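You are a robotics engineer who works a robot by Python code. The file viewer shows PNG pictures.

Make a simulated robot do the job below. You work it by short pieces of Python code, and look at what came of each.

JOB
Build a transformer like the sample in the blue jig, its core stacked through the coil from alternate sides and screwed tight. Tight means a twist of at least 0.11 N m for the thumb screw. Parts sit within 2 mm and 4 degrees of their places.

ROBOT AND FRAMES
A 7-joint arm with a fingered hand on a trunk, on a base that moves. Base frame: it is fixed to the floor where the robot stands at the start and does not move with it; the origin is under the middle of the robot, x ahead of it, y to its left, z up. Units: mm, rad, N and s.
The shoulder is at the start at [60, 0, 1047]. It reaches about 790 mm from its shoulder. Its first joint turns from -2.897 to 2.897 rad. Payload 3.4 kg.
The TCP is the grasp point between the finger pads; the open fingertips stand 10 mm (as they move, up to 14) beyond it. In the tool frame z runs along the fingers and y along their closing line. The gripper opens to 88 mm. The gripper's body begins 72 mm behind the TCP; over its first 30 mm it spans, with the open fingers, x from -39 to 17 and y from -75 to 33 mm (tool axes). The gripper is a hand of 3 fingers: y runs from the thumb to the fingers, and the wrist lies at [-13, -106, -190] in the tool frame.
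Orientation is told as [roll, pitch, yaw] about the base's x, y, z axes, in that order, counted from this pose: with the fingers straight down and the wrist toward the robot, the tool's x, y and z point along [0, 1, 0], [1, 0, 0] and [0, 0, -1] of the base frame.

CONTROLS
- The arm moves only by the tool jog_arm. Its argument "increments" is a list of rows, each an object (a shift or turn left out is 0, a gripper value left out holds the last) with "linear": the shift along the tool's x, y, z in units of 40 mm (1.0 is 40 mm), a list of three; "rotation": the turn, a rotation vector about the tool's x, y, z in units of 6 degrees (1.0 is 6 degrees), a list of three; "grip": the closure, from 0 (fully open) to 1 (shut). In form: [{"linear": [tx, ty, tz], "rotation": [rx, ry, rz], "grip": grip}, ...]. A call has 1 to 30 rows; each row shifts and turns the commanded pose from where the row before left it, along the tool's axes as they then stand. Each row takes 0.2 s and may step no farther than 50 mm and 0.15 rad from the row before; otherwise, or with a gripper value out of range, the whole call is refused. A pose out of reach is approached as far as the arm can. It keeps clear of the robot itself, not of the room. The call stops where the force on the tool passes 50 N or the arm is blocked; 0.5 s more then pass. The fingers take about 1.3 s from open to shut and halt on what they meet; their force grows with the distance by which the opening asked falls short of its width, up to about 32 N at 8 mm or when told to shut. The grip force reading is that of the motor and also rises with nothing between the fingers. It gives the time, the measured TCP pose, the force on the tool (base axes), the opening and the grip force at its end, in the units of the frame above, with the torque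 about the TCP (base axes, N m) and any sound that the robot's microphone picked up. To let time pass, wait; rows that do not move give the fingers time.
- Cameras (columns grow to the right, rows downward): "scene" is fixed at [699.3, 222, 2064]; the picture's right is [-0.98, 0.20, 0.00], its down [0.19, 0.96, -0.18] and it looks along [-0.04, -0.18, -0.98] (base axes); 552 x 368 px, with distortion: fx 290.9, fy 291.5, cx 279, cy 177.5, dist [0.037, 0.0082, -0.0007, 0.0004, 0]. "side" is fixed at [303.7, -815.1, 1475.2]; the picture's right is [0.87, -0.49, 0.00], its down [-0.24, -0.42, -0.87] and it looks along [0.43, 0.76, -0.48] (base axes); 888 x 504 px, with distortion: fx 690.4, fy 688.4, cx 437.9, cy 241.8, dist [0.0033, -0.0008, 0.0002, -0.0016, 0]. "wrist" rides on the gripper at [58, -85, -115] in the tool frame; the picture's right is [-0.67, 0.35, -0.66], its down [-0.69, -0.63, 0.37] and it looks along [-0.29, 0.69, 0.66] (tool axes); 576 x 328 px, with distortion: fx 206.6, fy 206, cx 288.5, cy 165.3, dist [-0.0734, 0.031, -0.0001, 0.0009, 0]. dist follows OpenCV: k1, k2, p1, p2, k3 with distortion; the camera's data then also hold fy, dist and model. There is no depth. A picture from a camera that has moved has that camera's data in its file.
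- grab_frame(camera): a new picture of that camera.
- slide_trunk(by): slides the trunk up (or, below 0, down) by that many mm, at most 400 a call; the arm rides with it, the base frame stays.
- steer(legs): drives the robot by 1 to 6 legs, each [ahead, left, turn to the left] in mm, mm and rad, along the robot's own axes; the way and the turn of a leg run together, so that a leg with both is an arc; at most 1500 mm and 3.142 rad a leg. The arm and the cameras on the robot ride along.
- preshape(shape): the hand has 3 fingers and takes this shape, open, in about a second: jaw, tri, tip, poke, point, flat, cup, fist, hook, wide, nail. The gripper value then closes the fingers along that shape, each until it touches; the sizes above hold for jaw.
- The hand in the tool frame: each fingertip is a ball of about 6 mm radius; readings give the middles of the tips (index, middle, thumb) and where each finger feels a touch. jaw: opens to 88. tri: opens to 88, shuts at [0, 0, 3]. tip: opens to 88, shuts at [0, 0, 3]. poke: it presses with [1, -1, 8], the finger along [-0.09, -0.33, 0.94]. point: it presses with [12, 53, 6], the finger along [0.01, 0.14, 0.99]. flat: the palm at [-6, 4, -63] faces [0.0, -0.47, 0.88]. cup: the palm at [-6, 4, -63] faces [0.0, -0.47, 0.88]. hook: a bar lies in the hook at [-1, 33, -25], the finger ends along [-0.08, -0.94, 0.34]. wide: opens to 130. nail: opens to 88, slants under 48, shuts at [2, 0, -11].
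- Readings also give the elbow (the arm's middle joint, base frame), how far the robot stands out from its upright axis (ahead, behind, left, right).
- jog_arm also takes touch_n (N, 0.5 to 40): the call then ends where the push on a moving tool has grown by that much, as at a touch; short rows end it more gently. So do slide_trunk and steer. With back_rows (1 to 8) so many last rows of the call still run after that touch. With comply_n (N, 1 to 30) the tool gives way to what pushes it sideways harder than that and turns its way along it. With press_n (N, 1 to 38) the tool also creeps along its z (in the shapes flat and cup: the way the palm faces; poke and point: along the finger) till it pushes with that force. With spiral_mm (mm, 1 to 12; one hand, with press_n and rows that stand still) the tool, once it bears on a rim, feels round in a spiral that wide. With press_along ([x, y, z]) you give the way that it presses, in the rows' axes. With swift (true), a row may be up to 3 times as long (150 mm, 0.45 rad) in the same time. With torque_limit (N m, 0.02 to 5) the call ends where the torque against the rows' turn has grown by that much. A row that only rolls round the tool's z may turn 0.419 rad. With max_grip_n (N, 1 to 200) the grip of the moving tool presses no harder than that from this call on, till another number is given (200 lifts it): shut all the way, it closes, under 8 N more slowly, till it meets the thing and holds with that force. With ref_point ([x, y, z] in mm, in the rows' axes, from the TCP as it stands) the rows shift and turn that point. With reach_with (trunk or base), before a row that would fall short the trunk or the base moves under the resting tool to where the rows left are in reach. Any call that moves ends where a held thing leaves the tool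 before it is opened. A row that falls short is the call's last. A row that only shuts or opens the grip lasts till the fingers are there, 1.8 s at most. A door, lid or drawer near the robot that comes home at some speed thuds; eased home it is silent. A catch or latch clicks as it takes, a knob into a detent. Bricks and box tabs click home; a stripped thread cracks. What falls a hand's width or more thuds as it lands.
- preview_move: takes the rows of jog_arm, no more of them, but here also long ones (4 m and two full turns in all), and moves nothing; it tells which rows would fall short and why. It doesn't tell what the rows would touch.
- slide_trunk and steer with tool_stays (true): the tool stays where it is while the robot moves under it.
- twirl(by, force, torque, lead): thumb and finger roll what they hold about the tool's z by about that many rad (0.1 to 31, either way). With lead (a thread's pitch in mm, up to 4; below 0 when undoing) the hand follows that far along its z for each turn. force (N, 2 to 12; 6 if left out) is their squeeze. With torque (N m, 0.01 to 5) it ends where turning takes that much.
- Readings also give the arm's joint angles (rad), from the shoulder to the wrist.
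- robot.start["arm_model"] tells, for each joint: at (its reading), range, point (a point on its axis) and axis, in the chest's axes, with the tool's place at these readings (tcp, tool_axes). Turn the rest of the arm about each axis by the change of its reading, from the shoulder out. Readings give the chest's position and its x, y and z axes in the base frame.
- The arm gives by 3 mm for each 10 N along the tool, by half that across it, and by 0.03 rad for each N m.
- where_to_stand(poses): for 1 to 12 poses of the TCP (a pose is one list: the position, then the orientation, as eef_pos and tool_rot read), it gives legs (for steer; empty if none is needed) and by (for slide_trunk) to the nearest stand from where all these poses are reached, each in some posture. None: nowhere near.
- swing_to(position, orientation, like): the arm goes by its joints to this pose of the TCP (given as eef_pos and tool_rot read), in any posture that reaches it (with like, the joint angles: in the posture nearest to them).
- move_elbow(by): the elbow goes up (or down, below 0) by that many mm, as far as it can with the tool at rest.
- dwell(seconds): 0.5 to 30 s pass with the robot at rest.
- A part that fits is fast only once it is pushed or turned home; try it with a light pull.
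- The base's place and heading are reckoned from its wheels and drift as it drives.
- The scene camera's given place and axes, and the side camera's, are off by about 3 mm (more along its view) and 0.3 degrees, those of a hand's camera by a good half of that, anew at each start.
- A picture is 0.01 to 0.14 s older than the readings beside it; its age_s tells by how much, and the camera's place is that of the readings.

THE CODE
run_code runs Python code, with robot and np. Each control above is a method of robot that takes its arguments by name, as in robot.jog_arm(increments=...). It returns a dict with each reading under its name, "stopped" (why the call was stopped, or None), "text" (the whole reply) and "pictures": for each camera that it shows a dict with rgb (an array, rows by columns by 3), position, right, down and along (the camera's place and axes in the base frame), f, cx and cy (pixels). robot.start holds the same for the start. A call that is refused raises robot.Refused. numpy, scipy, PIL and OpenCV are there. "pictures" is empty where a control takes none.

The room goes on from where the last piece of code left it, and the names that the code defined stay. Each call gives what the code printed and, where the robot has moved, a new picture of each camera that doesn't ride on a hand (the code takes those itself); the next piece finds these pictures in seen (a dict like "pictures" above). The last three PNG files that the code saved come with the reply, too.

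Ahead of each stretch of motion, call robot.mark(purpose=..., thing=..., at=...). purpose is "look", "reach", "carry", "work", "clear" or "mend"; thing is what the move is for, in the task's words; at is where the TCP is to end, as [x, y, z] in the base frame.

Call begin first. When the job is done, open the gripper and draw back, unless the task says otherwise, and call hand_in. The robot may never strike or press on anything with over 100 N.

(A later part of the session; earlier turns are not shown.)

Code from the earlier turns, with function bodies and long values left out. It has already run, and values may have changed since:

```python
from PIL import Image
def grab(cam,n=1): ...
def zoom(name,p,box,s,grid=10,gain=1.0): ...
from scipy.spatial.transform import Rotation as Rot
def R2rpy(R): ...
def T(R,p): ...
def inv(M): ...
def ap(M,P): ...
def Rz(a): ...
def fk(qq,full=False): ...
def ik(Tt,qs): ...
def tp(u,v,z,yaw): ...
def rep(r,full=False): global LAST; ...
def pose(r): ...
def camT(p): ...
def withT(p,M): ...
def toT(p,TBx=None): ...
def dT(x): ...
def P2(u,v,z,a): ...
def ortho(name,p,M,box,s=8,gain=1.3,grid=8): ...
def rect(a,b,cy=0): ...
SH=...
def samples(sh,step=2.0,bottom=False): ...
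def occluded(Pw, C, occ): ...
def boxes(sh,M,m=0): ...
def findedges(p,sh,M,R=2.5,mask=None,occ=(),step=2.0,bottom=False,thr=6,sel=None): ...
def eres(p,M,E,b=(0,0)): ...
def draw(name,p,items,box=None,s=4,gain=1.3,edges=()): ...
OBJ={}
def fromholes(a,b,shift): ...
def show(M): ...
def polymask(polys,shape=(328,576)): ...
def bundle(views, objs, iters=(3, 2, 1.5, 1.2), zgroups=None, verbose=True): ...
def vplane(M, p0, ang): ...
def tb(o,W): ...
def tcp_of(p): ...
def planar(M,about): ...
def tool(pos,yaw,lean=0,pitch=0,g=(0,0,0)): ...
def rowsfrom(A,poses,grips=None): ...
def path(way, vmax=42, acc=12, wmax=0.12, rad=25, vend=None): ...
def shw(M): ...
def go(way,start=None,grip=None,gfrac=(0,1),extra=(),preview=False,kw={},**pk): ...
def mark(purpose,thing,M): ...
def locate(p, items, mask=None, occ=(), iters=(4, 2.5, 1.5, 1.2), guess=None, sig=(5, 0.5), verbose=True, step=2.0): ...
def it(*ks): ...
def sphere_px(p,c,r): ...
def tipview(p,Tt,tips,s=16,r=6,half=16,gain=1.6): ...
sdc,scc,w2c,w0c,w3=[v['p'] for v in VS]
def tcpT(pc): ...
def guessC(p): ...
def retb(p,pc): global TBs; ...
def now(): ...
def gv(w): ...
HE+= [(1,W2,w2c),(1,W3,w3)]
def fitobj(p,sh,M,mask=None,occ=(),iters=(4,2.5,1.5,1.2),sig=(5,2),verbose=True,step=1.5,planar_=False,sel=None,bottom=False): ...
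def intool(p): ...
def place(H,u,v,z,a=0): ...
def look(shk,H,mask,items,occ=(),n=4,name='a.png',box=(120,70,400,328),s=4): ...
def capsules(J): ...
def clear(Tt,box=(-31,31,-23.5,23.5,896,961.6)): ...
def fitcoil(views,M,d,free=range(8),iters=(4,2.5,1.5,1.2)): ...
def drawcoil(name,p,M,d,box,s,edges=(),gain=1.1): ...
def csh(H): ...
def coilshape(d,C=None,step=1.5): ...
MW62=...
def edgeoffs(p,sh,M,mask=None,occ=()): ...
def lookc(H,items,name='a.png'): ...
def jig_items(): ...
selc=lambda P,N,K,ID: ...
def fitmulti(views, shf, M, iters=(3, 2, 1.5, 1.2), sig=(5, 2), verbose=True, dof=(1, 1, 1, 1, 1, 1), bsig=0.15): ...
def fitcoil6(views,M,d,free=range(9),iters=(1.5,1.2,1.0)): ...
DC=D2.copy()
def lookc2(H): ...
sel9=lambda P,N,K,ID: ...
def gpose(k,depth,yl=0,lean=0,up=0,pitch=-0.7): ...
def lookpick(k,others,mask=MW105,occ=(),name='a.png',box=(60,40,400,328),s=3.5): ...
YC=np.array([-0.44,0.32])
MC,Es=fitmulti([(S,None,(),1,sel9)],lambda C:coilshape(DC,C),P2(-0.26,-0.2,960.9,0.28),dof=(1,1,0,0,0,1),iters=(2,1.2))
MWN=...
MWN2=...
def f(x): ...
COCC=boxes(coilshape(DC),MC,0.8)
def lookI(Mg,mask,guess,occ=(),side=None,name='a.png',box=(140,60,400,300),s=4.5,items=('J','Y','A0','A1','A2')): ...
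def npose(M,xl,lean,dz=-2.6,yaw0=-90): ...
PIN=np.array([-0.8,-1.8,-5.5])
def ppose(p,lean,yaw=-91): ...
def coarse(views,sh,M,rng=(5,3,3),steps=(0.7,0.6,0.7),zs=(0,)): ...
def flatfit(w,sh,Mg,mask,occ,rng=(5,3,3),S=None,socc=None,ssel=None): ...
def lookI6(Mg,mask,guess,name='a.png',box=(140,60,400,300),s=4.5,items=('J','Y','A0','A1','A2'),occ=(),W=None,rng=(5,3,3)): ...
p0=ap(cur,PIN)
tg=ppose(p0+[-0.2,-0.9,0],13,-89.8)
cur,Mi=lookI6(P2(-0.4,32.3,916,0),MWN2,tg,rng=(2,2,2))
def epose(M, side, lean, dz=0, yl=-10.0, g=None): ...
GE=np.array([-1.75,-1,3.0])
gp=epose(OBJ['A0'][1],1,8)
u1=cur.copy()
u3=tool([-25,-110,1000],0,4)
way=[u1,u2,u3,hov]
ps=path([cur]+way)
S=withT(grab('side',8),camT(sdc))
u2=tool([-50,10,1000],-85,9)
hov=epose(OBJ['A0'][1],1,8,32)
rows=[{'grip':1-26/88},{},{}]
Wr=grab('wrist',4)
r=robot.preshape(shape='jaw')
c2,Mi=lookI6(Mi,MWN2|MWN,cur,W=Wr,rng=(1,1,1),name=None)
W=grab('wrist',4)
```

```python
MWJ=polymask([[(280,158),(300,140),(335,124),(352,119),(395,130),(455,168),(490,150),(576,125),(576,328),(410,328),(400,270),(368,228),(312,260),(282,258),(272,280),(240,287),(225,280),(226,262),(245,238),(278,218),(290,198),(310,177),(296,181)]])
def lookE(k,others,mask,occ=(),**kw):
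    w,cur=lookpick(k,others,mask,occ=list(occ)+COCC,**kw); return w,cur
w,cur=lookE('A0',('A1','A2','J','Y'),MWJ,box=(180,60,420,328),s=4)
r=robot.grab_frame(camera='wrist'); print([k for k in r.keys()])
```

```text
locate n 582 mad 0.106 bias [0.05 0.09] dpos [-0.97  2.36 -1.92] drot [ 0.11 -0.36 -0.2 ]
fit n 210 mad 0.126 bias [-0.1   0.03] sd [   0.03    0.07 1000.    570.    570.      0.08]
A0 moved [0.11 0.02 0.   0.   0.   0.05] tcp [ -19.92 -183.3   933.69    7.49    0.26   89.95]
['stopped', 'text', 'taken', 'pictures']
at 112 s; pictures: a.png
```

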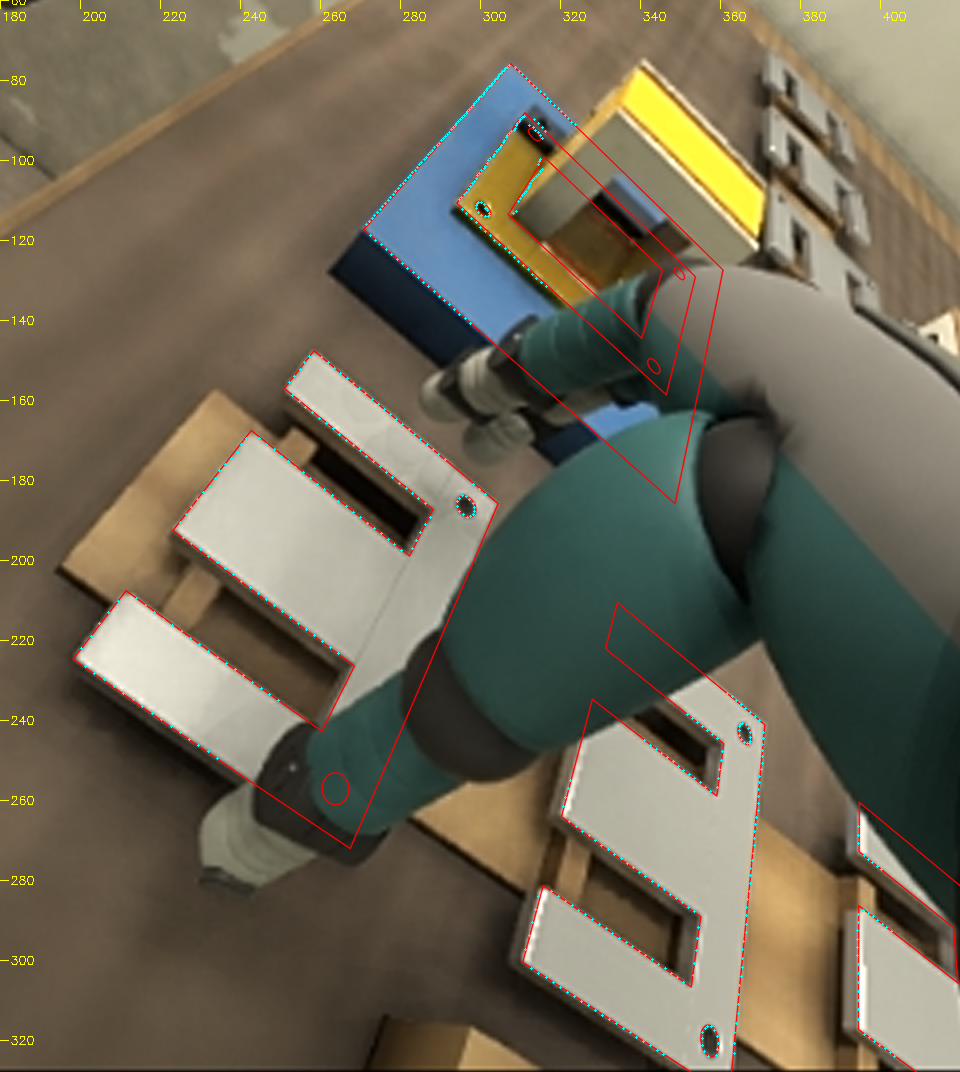

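```python
GE=np.array([-1.75,0.0,3.0])
def epose(M,side,lean,dz=0,yl=-9.5,xl=-16.3,g=None):
    g=GE if g is None else g
    return tool(ap(M,[xl*side,yl,-3+dz]),show(M)[5]+(0 if side>0 else 180),lean*side,0,g)
tg=epose(OBJ['A0'][1],1,8,14); mark('reach','E plate',epose(OBJ['A0'][1],1,8))
r=go([tg],start=cur,grip=1-68/88,acc=4,extra=[{},{}])
MW68=MWJ|MW62
w,cur=lookE('A0',('A1','A2','J','Y'),MW68,box=(180,120,360,300),s=5.5)
tips=np.array(r['fingertips']); print(ap(inv(OBJ['A0'][1])@cur,tips))
Image.fromarray(tipview(w,cur,tips)).save('b.png')
```

```text
t 114.1 pos [771.8, -125.1, 913.3] rot [0.143, -0.002, 1.953] F [0.0, 0.5, -0.5] M [0.02, -0.02, 0.02] w 71.6 gf 4.1 stop None
   mean force [-0.27, -0.22, 0.06]
   joints allow a turn about the tool's z of [2.094, -0.349]
  now [ -23.19 -183.13  914.4     8.16    0.07   90.03] err [-0.93  2.16 -0.79] q [-1.79 -1.21 -1.97  1.06 -0.51  1.8  -1.9 ] tips [[4.6, 38.5, 4.8], [-8.2, 39.5, 2.6], [-0.3, -39.7, 3.3]]
locate n 482 mad 0.172 bias [0.07 0.  ] dpos [ 0.17 -2.29  0.42] drot [ 0.07 -0.15 -0.06]
fit n 158 mad 0.113 bias [-0.05  0.  ] sd [   0.04    0.07 1000.    570.    570.      0.1 ]
A0 moved [ 0.08 -0.11  0.    0.    0.   -0.02] tcp [ -22.62 -185.31  915.03    8.01   -0.     89.98]
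[[ 22.1   -2.47   9.94]
 [ 23.11 -15.45  10.33]
 [-56.1   -7.58  10.74]]
at 114 s; pictures: scene, side, a.png, b.png
```

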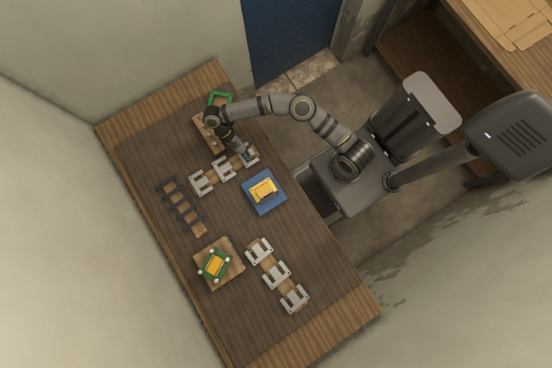

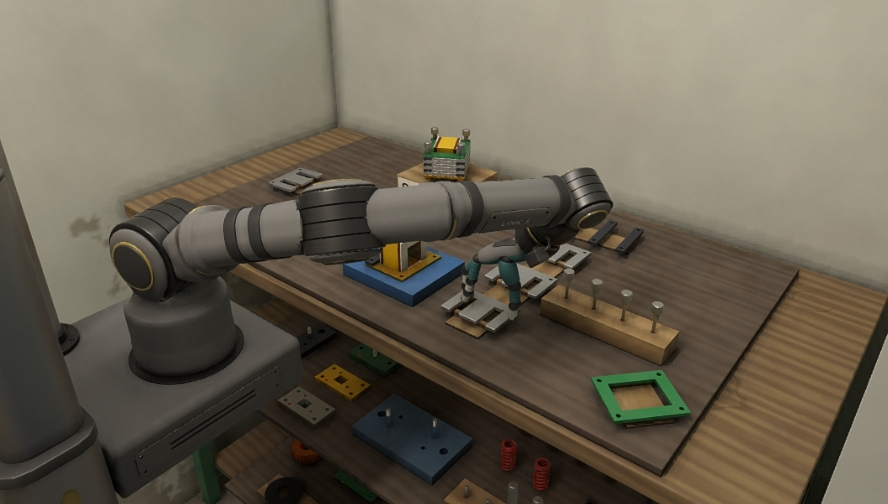

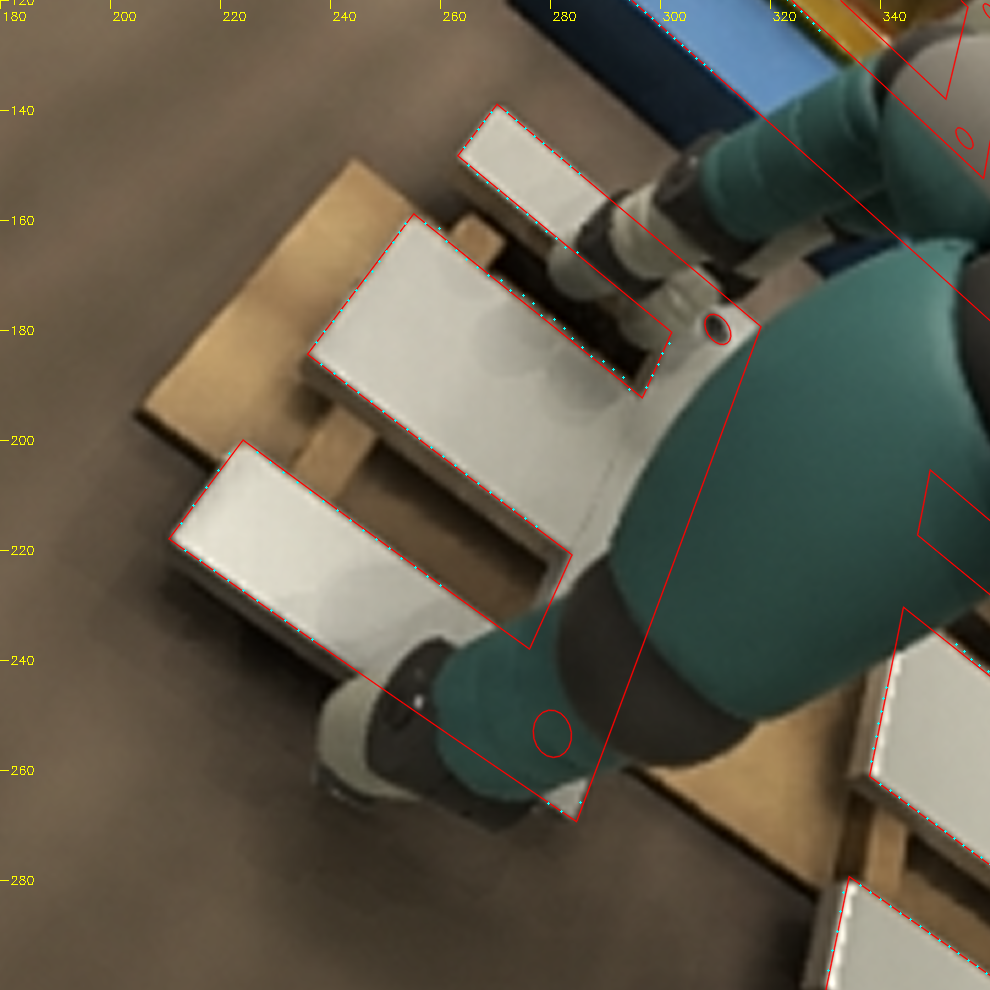

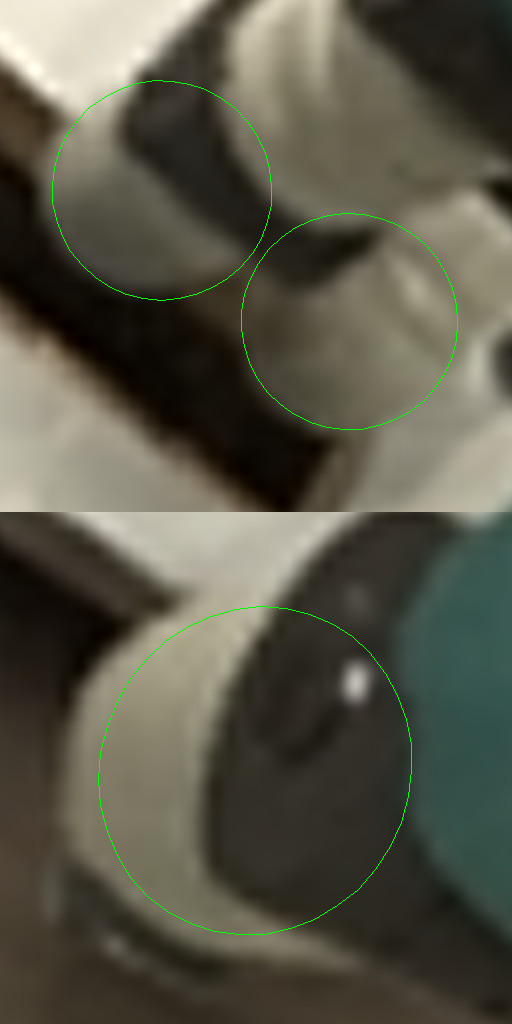

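```python
Me=OBJ['A0'][1]
gp=epose(Me,1,8,0.4,yl=-10.3,xl=-16.5); print(show(inv(Me)@gp)[:3], show(inv(Me)@cur)[:3])
mid=gp.copy(); mid[2,3]+=9
r=go([mid,gp],start=cur,grip=1-71/88,acc=2.5,rad=4,extra=[{}],kw=dict(touch_n=5))
w,cur=lookE('A0',('A1','A2','J','Y'),MW68,box=(180,120,360,300),s=5.5)
tips=np.array(r['fingertips']); print(ap(inv(OBJ['A0'][1])@cur,tips), show(inv(Me)@cur)[:3])
```

```text
[-16.5   -8.98   0.61] [-16.4   -7.72  14.05]
t 115.4 pos [775.4, -126.7, 902.5] rot [0.143, -0.003, 1.951] F [0.3, -0.6, 1.8] M [0.05, 0.03, -0.02] w 68.5 gf 0.0 stop None
   touch [None, [-9.9, 49.1, 0.0], None]
   joints allow a turn about the tool's z of [2.094, -0.524]
  now [ -20.51 -186.2   902.73    8.14   -0.06   89.89] err [ 0.84 -0.79  1.14] q [-1.8  -1.24 -1.98  1.06 -0.53  1.78 -1.91] tips [[4.1, 41.6, 2.8], [-8.2, 39.5, 2.6], [0.0, -41.8, 2.9]]
locate n 455 mad 0.142 bias [ 0.01 -0.01] dpos [-0.77  0.15 -0.69] drot [ 0.14 -0.09  0.07]
fit n 143 mad 0.11 bias [-0.07  0.  ] sd [   0.03    0.07 1000.    570.    570.      0.09]
A0 moved [ 0.04 -0.16  0.    0.    0.   -0.02] tcp [ -21.19 -185.7   902.32    8.05   -0.2    89.96]
[[ 24.78  -4.52  -0.71]
 [ 22.69 -16.73  -2.24]
 [-58.62  -8.61  -1.68]] [-16.79  -9.15   1.34]
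at 115 s; pictures: scene, side, a.png
```

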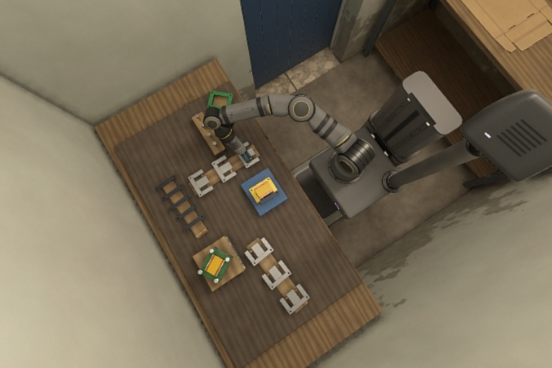

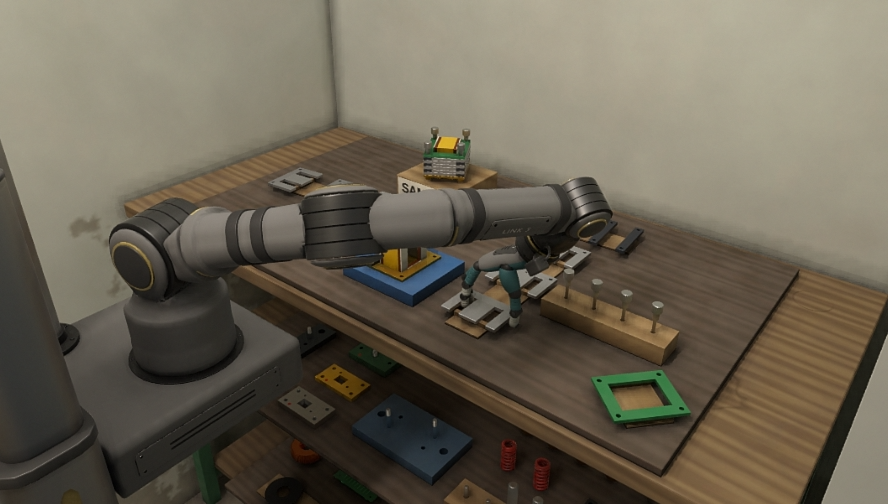

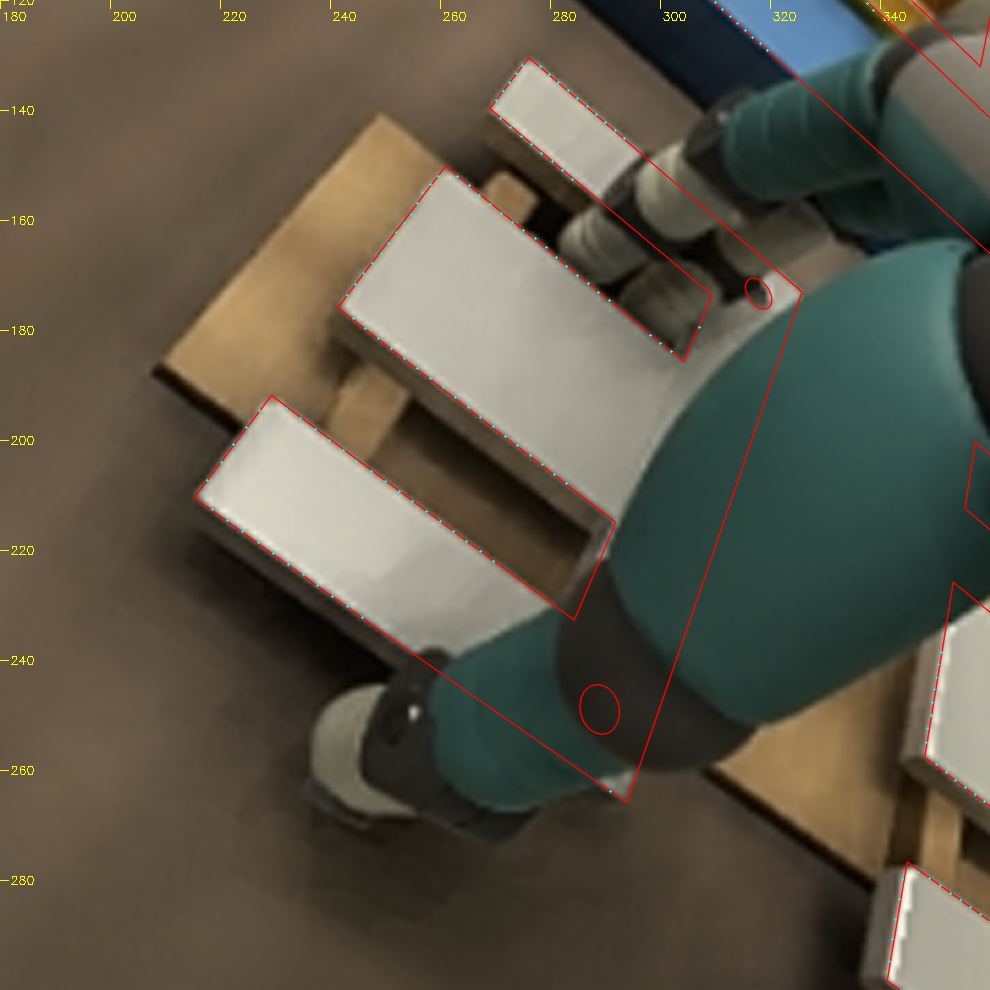

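```python
mark('reach','E plate',gp)
d=cur[:3,:3].T@np.array([0,0,-0.7])/40
r=robot.jog_arm(increments=[{'grip':1-66/88,'linear':list(d/2)},{'linear':list(d/2)},{},{'grip':1},{},{}],max_grip_n=14); rep(r)
w,cur=lookE('A0',('A1','A2','J','Y'),MW68,box=(180,120,360,300),s=5.5)
tips=np.array(r['fingertips']); print(ap(inv(OBJ['A0'][1])@cur,tips), show(inv(OBJ['A0'][1])@cur)[:3])
print([None if t is None else ap(inv(OBJ['A0'][1])@cur,t) for t in r['touch']])
```

```text
t 117.4 pos [773.4, -126.0, 899.6] rot [0.143, -0.002, 1.953] F [-0.2, -0.5, 0.6] M [-0.03, 0.01, 0.01] w 61.9 gf 13.9 stop None
   mean force [-0.22, 0.13, 0.35]
   touch [[5.2, 32.3, 4.1], [-9.3, 33.4, 2.8], [-0.6, -31.1, 3.3]]
   joints allow a turn about the tool's z of [2.094, -0.524]
locate n 444 mad 0.139 bias [0.01 0.04] dpos [ 0.47  0.91 -0.03] drot [ 0.09 -0.01 -0.06]
fit n 138 mad 0.118 bias [-0.08  0.  ] sd [   0.03    0.07 1000.    570.    570.      0.1 ]
A0 moved [ 0.04 -0.09  0.    0.    0.   -0.02] tcp [ -20.96 -185.26  900.78    8.16    0.     90.04]
[[ 19.66  -3.44  -2.62]
 [ 20.7  -17.8   -3.98]
 [-51.92  -8.23  -3.59]] [-16.42  -9.13  -0.2 ]
[array([15.86, -3.33, -3.52]), array([ 17.  , -17.86,  -4.29]), array([-47.52,  -9.33,  -3.55])]
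at 117 s; pictures: scene, side, a.png
```

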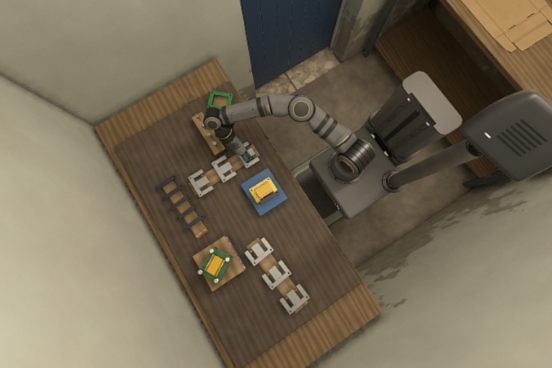

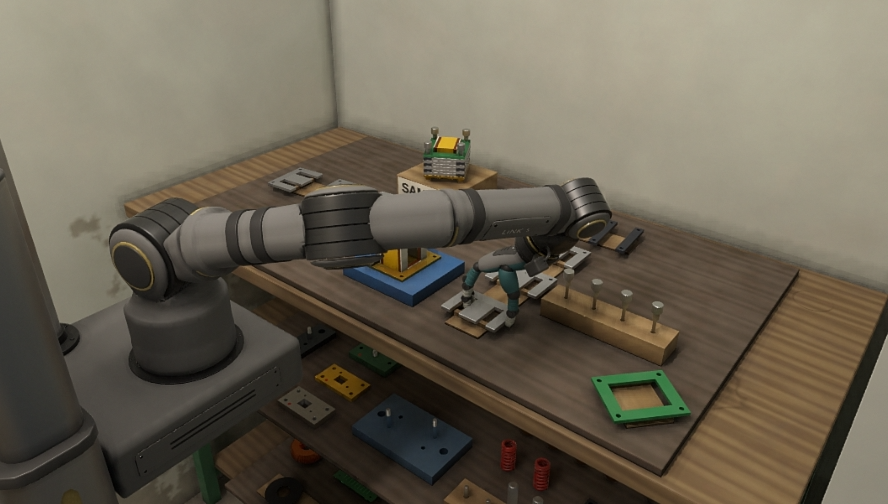

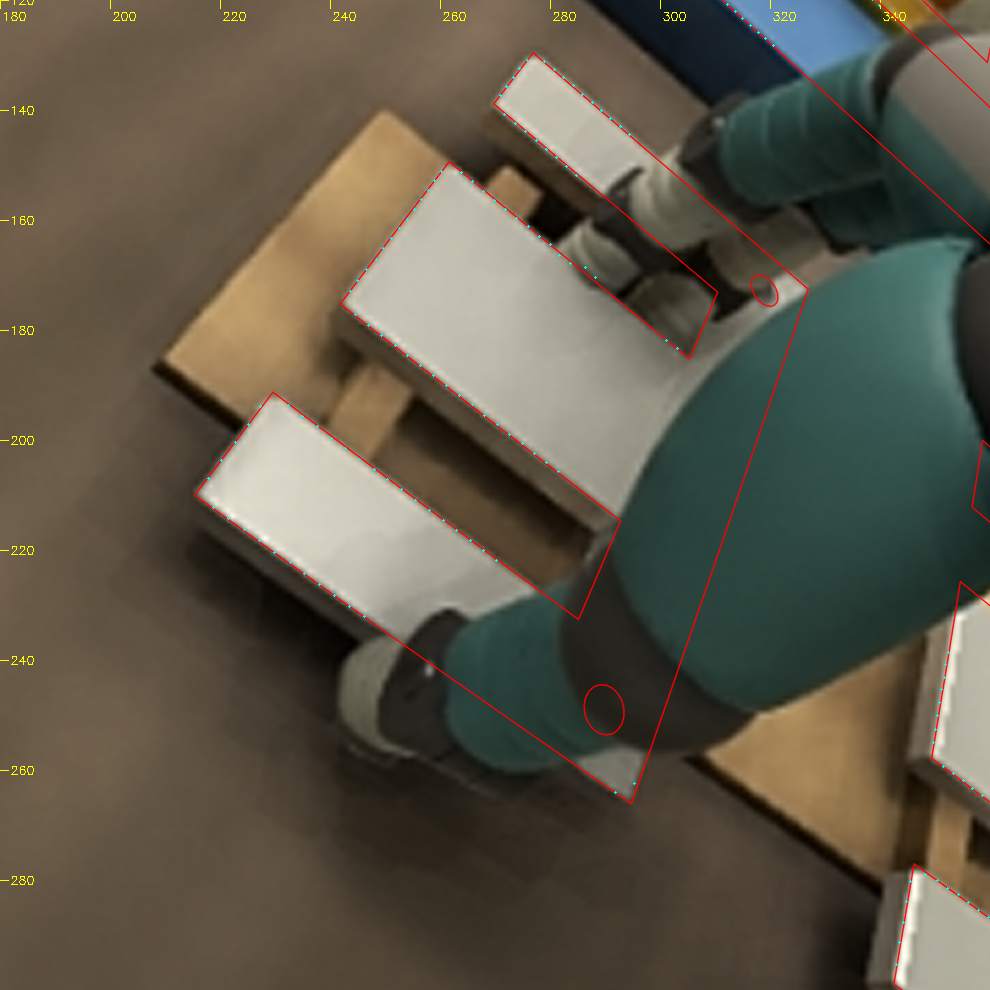

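```python
He0=inv(cur)@OBJ['A0'][1]
up=cur.copy(); up[2,3]+=22
mark('carry','E plate',place(He0,YC[0],-27,918.5))
r=go([up],start=cur,acc=4)
def held(H,shn,mask,W=None,sig=(3,4),iters=(3,2,1.5,1.2),occ=()):
    W=grab('wrist',4) if W is None else W
    H2,E=fitobj(intool(W),SH[shn],H,mask,sig=sig,iters=iters,occ=occ); print('in hand',show(inv(H)@H2)); return H2,E,W
He,E,W=held(He0,'E',MW68)
draw('a.png',intool(W),[(SH['E'],He)],(180,120,360,300),5.5,edges=[E])
```

```text
t 118.8 pos [775.8, -126.5, 922.6] rot [0.143, 0.0, 1.953] F [-0.4, -0.2, -1.4] M [-0.04, -0.05, -0.01] w 61.9 gf 13.4 stop None
   touch [[5.2, 32.8, 3.7], [-9.9, 33.0, 3.5], [0.6, -31.2, 2.5]]
   joints allow a turn about the tool's z of [2.269, -0.349]
  now [ -19.49 -186.53  921.9     8.22    0.18   90.01] err [ 1.47 -1.28 -0.88] q [-1.8  -1.21 -1.96  1.03 -0.51  1.82 -1.9 ] tips [[5.2, 36.1, 3.2], [-10.0, 35.7, 4.3], [0.5, -35.5, 3.5]]
fit n 139 mad 0.115 bias [-0.04  0.  ] sd [0.22 0.08 0.28 0.28 0.18 0.12]
in hand [ 0.42 -0.39 -0.52  2.94 -0.07 -0.29]
at 119 s; pictures: scene, side, a.png
```

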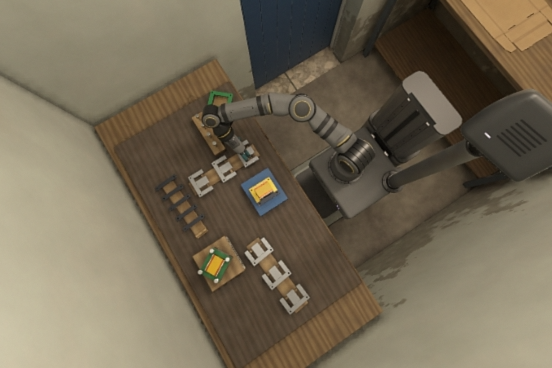

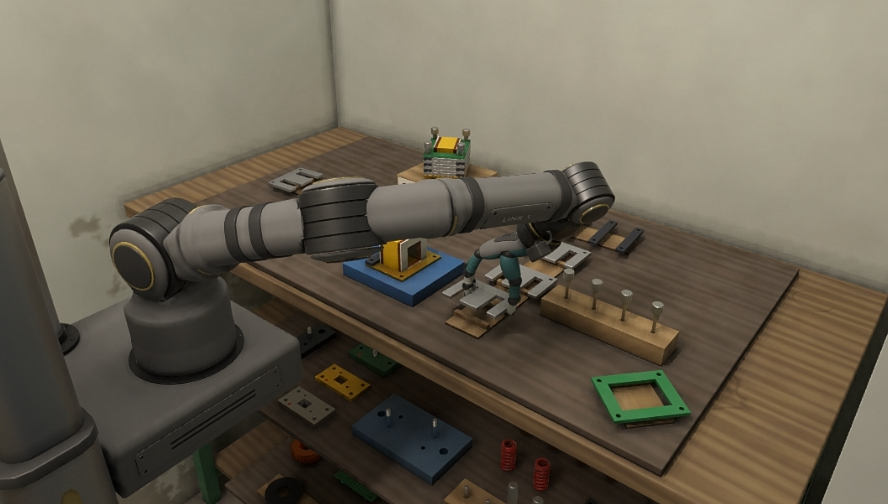

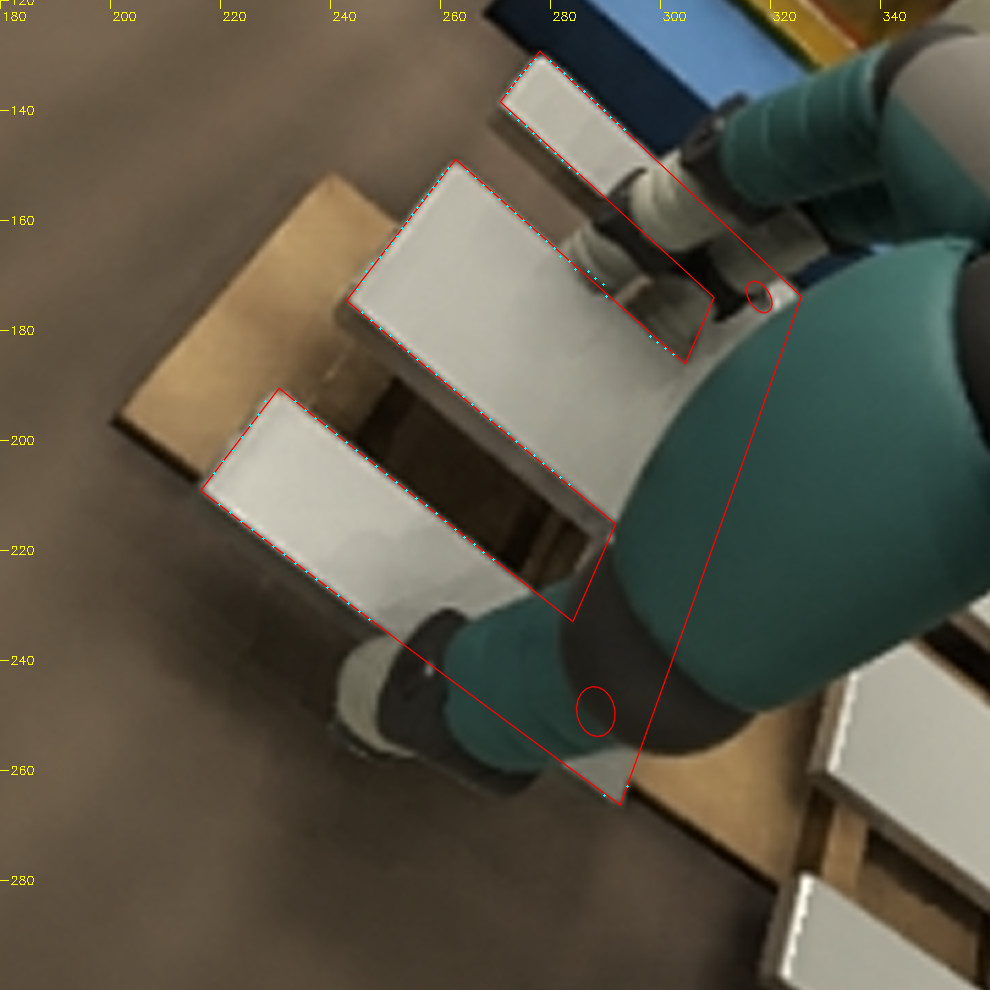

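```python
r=robot.dwell(seconds=0.5); rep(r)
He2,E,W=held(He,'E',MW68)
w,Es=locate(W,it('A1','A2','J','Y'),MW68,occ=COCC+boxes(SH['E'],now()@He2,2),guess=guessC(W)); cur=retb(W,w); print(shw(cur),show(cur@He2))
S=withT(grab('side',6),camT(sdc))
M2,Es=fitmulti([(w,MW68,(),1,None),(S,None,(),1,None)],SH['E'],cur@He2,iters=(1.5,1.2)); print(show(M2))
draw('a.png',S,[(SH['E'],M2)],(430,250,540,335),10,edges=Es[1:])
```

```text
t 119.3 pos [775.8, -126.6, 922.5] rot [0.143, 0.0, 1.953] F [0.5, -1.0, -2.2] M [-0.01, -0.04, -0.04] w 60.9 gf 14.3 stop None
   mean force [0.35, -0.29, -1.66]
   touch [[4.8, 33.2, 4.2], [-9.7, 33.2, 3.1], [0.1, -30.6, 3.2]]
fit n 139 mad 0.115 bias [-0.04  0.  ] sd [0.22 0.08 0.28 0.28 0.18 0.12]
in hand [ 0.01  0.01 -0.    0.09  0.06  0.15]
locate n 379 mad 0.122 bias [0.13 0.07] dpos [-1.14  0.22  0.06] drot [ 0.15 -0.21  0.07]
[ -20.38 -186.05  922.3     8.04    0.04   90.07] [ -29.11 -169.19  921.94    2.92    0.02   89.8 ]
fitmulti [(136, 0.146), (273, 0.098)] bias [-0.02 -0.    0.01  0.05]
[ -29.06 -169.44  922.28    2.12    0.21   89.42]
at 119 s; pictures: scene, side, a.png
```

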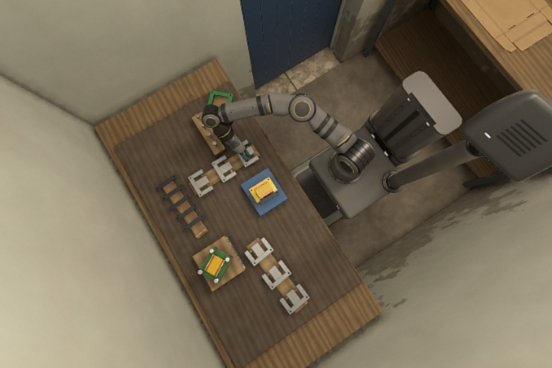

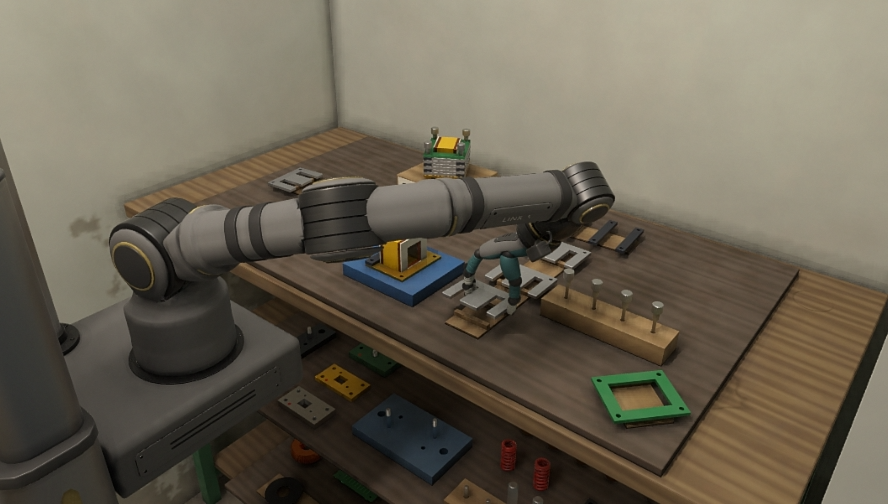

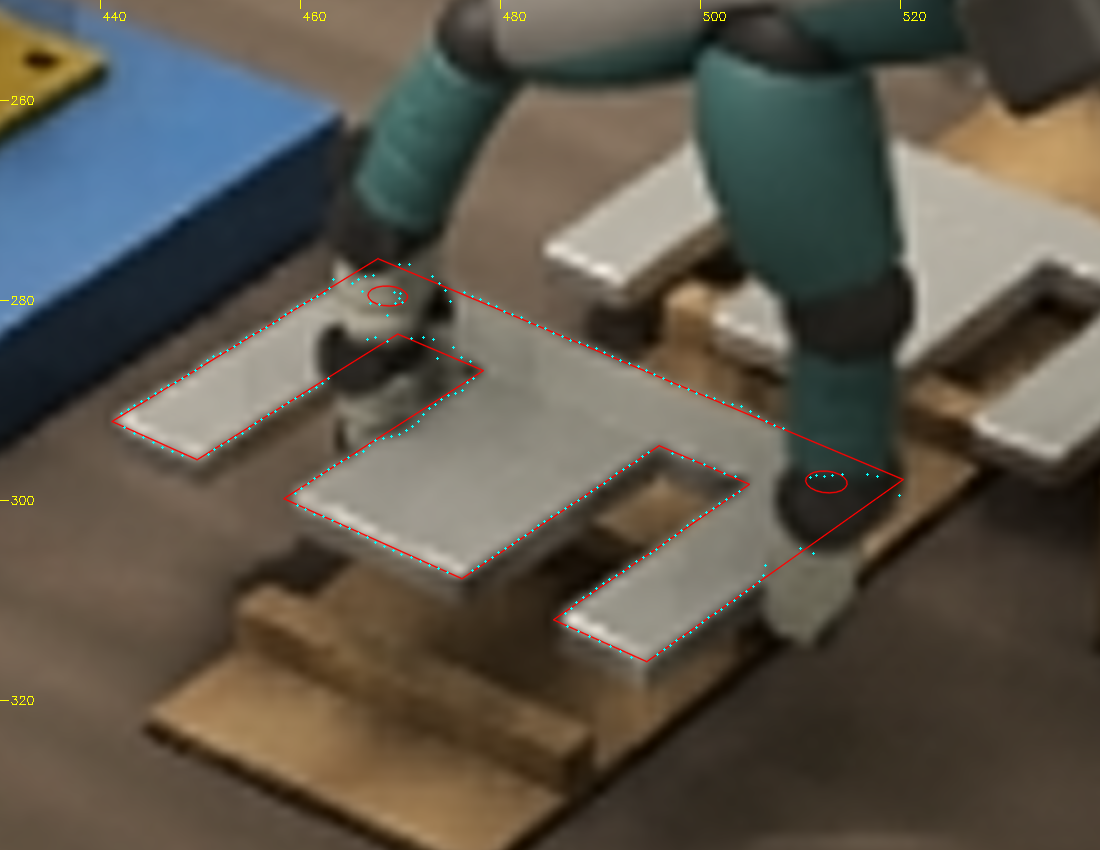

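```python
He=inv(cur)@M2; He=T(Rot.from_matrix([He[:3,:3],He2[:3,:3]]).mean().as_matrix(),(He[:3,3]+He2[:3,3])/2)
print(SH['J']['loops'])
def eplace(H,u,v,z,a=0,nose=0): return P2(u,v,z,a)@T(Rot.from_euler('x',nose,degrees=True).as_matrix(),[0,0,0])@inv(H)
pre=eplace(He,-0.3,-53,922.5,0,2); print(shw(pre))
mid=eplace(He,-5,-85,924,12,2)
r=go([mid,pre],start=cur,vmax=28,wmax=0.1,acc=6,rad=20)
He2,E,W=held(He,'E',MW68)
zoom('a.png',W,(100,20,400,300),3.6,grid=20,gain=1.2)
```

```text
[array([[-65., -75.],
       [ 65., -75.],
       [ 65.,  75.],
       [-65.,  75.]])]
[-16.97 -61.82 922.74   7.52  -0.07   0.47]
t 123.6 pos [731.9, -8.6, 921.7] rot [0.134, 0.008, 0.39] F [0.1, -0.5, -1.7] M [-0.01, 0.03, 0.02] w 58.4 gf 14.1 stop None
   touch [[4.1, 32.9, 3.5], [-10.2, 32.9, 2.4], [0.2, -30.8, 2.3]]
   joints allow a turn about the tool's z of [0.524, -3.142]
  now [-19.16 -60.79 922.67   7.57   0.48   0.66] err [-2.18  1.03 -0.06] q [-1.02 -0.5  -1.62  2.3   0.01  0.38 -0.69] tips [[5.2, 36.1, 3.2], [-10.0, 35.7, 4.3], [0.5, -35.5, 3.5]]
fit n 136 mad 0.119 bias [0.06 0.  ] sd [0.22 0.1  0.28 0.33 0.18 0.14]
in hand [ 0.03 -0.12 -0.32  0.78  0.39  0.6 ]
at 124 s; pictures: scene, side, a.png
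```

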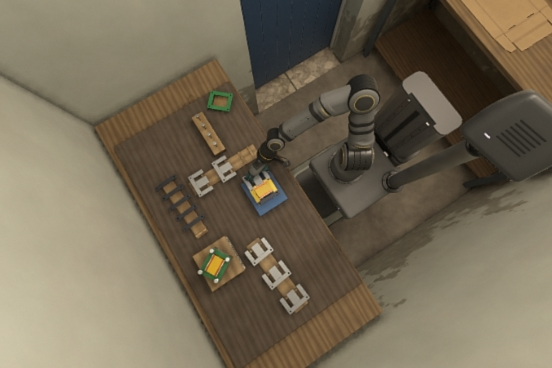

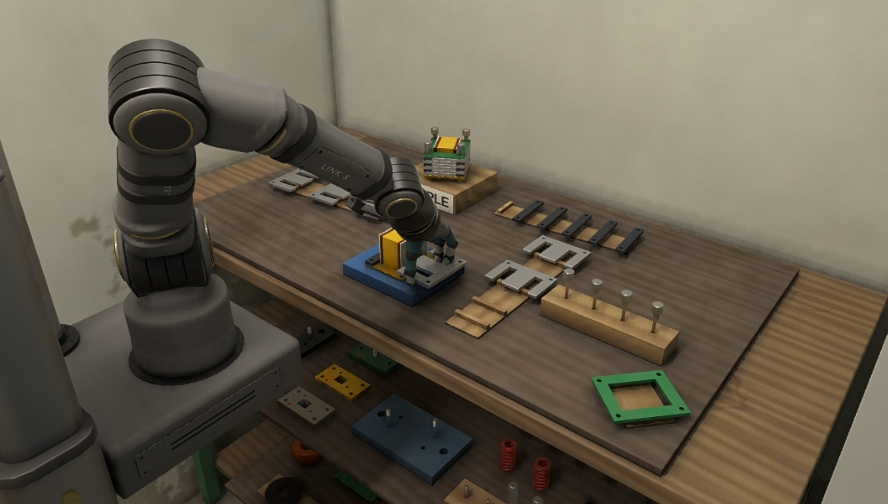

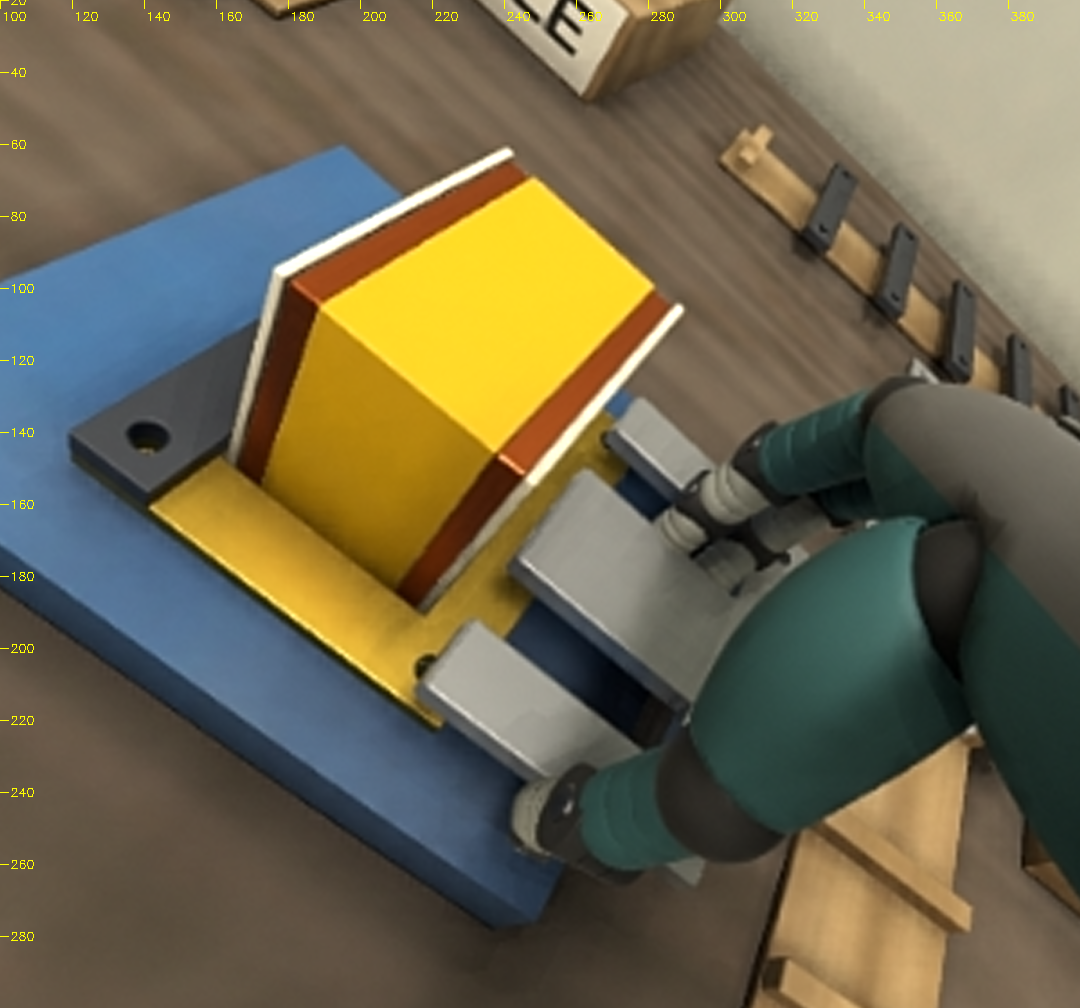

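```python
print(COCC)
Me=now()@He2
W=grab('wrist',6)
w,Es=locate(W,it('J','Y','I5','I4','I3','I2'),MW68,occ=COCC+boxes(SH['E'],Me,2)+boxes(SH['I'],OBJ['I5'][1],-0.5),guess=guessC(W),iters=(6,4,2.5,1.5,1.2)); cur=retb(W,w); print(shw(cur),show(cur@He2))
S=withT(grab('side',6),camT(sdc))
Mc,Ec=fitmulti([(w,MW68,boxes(SH['E'],Me,1),1,None)],lambda C:coilshape(DC,C),MC,iters=(3,2,1.2),dof=(1,1,0,0,0,1)); print(show(MC),show(Mc))
draw('a.png',w,[(SH['E'],cur@He2)]+it('J','Y','I5'),(100,50,340,290),4.5,edges=Es+Ec)
drawcoil('b.png',w,Mc,DC,(150,50,310,210),6,edges=Ec)
```

```text
[(array([[  1.  ,   0.  ,   0.  ,  -0.01],
       [ -0.  ,   1.  ,   0.  ,  -0.08],
       [  0.  ,   0.  ,   1.  , 960.9 ],
       [  0.  ,   0.  ,   0.  ,   1.  ]]), (np.float64(-31.366019307576078), np.float64(31.366019307576078), np.float64(-24.01720926320589), np.float64(24.01720926320589), np.float64(-64.7839746438707), 0))]
locate n 617 mad 0.145 bias [-0.06 -0.12] dpos [ 0.95 -2.19  0.28] drot [ 0.15 -0.06  0.  ]
[-18.07 -62.67 922.94   7.72   0.41   0.67] [ -1.4  -53.9  922.27   2.98   0.85   0.82]
fitmulti [(231, 0.248)] bias [0.05 0.  ]
[ -0.01  -0.08 960.9    0.     0.    -0.12] [ -0.9   -0.38 960.9    0.     0.    -0.12]
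at 124 s; pictures: a.png, b.png
```

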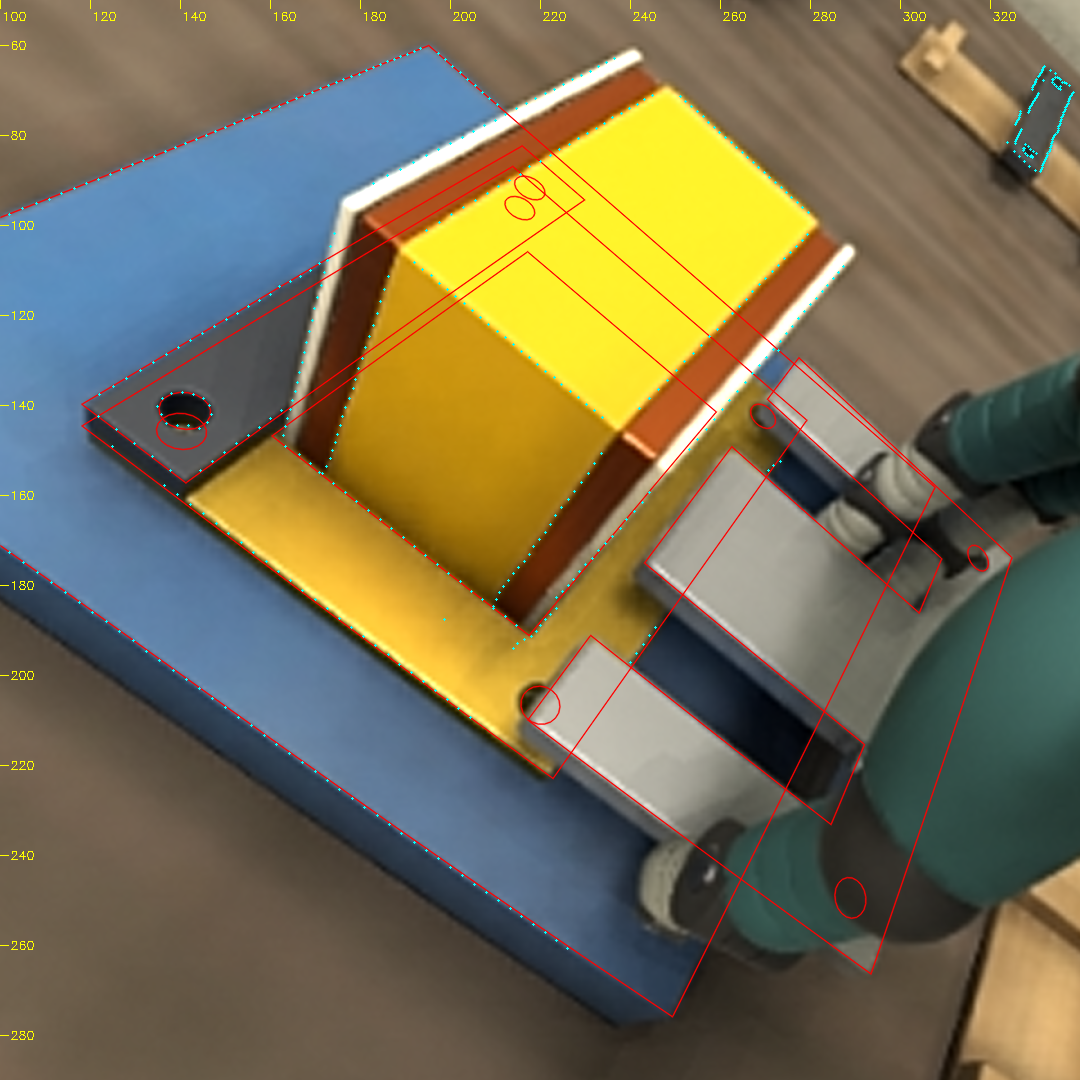

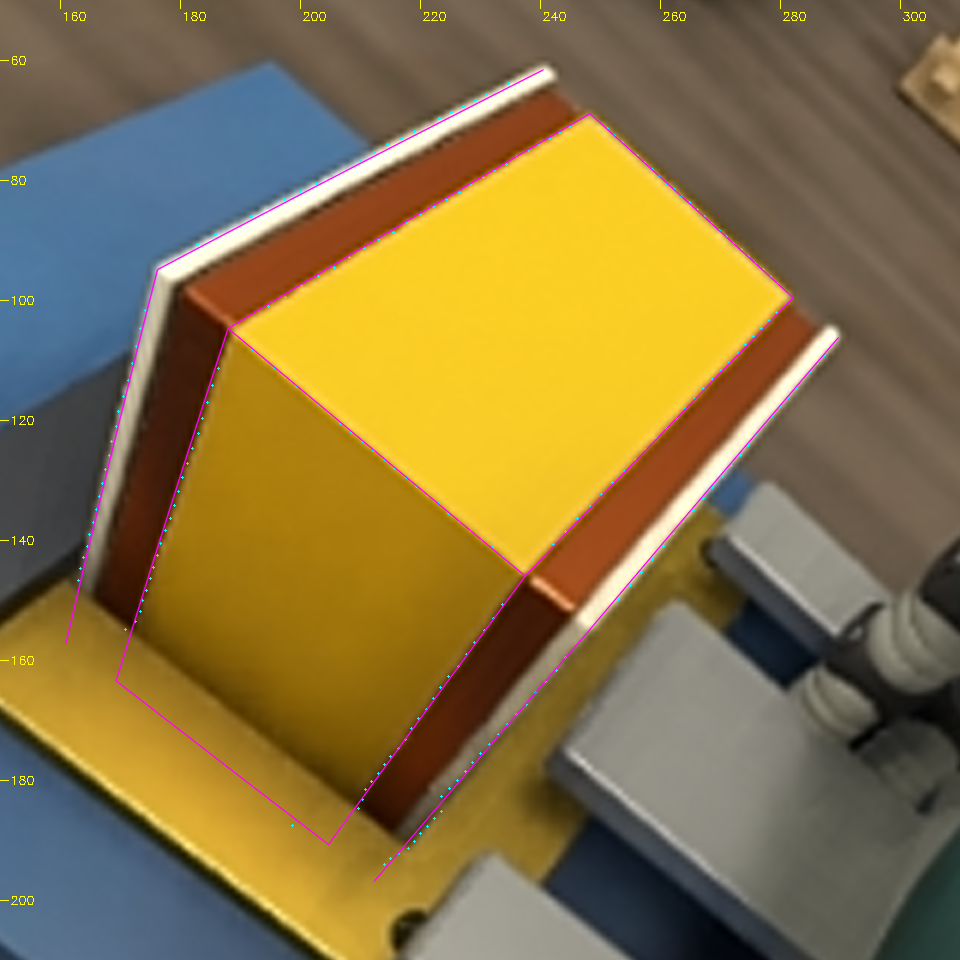

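```python
wnow=w
for i in range(-8,0): print(i,camT(HE[i][2])[:3,3])
wr=HE[-6][2] if False else None
cands=[(i,HE[i][2]) for i in range(-8,0)]
```

```text
-8 [ -26.28  117.06 1034.48]
-7 [ -13.95  117.72 1034.42]
-6 [ -11.76  115.09 1034.94]
-5 [ -12.21  115.04 1035.01]
-4 [ -61.34 -267.66 1056.25]
-3 [ -62.87 -270.25 1037.58]
-2 [ -61.39 -271.05 1024.6 ]
-1 [ -60.78 -270.24 1023.44]
at 124 s; pictures: none, as the robot has not moved
```

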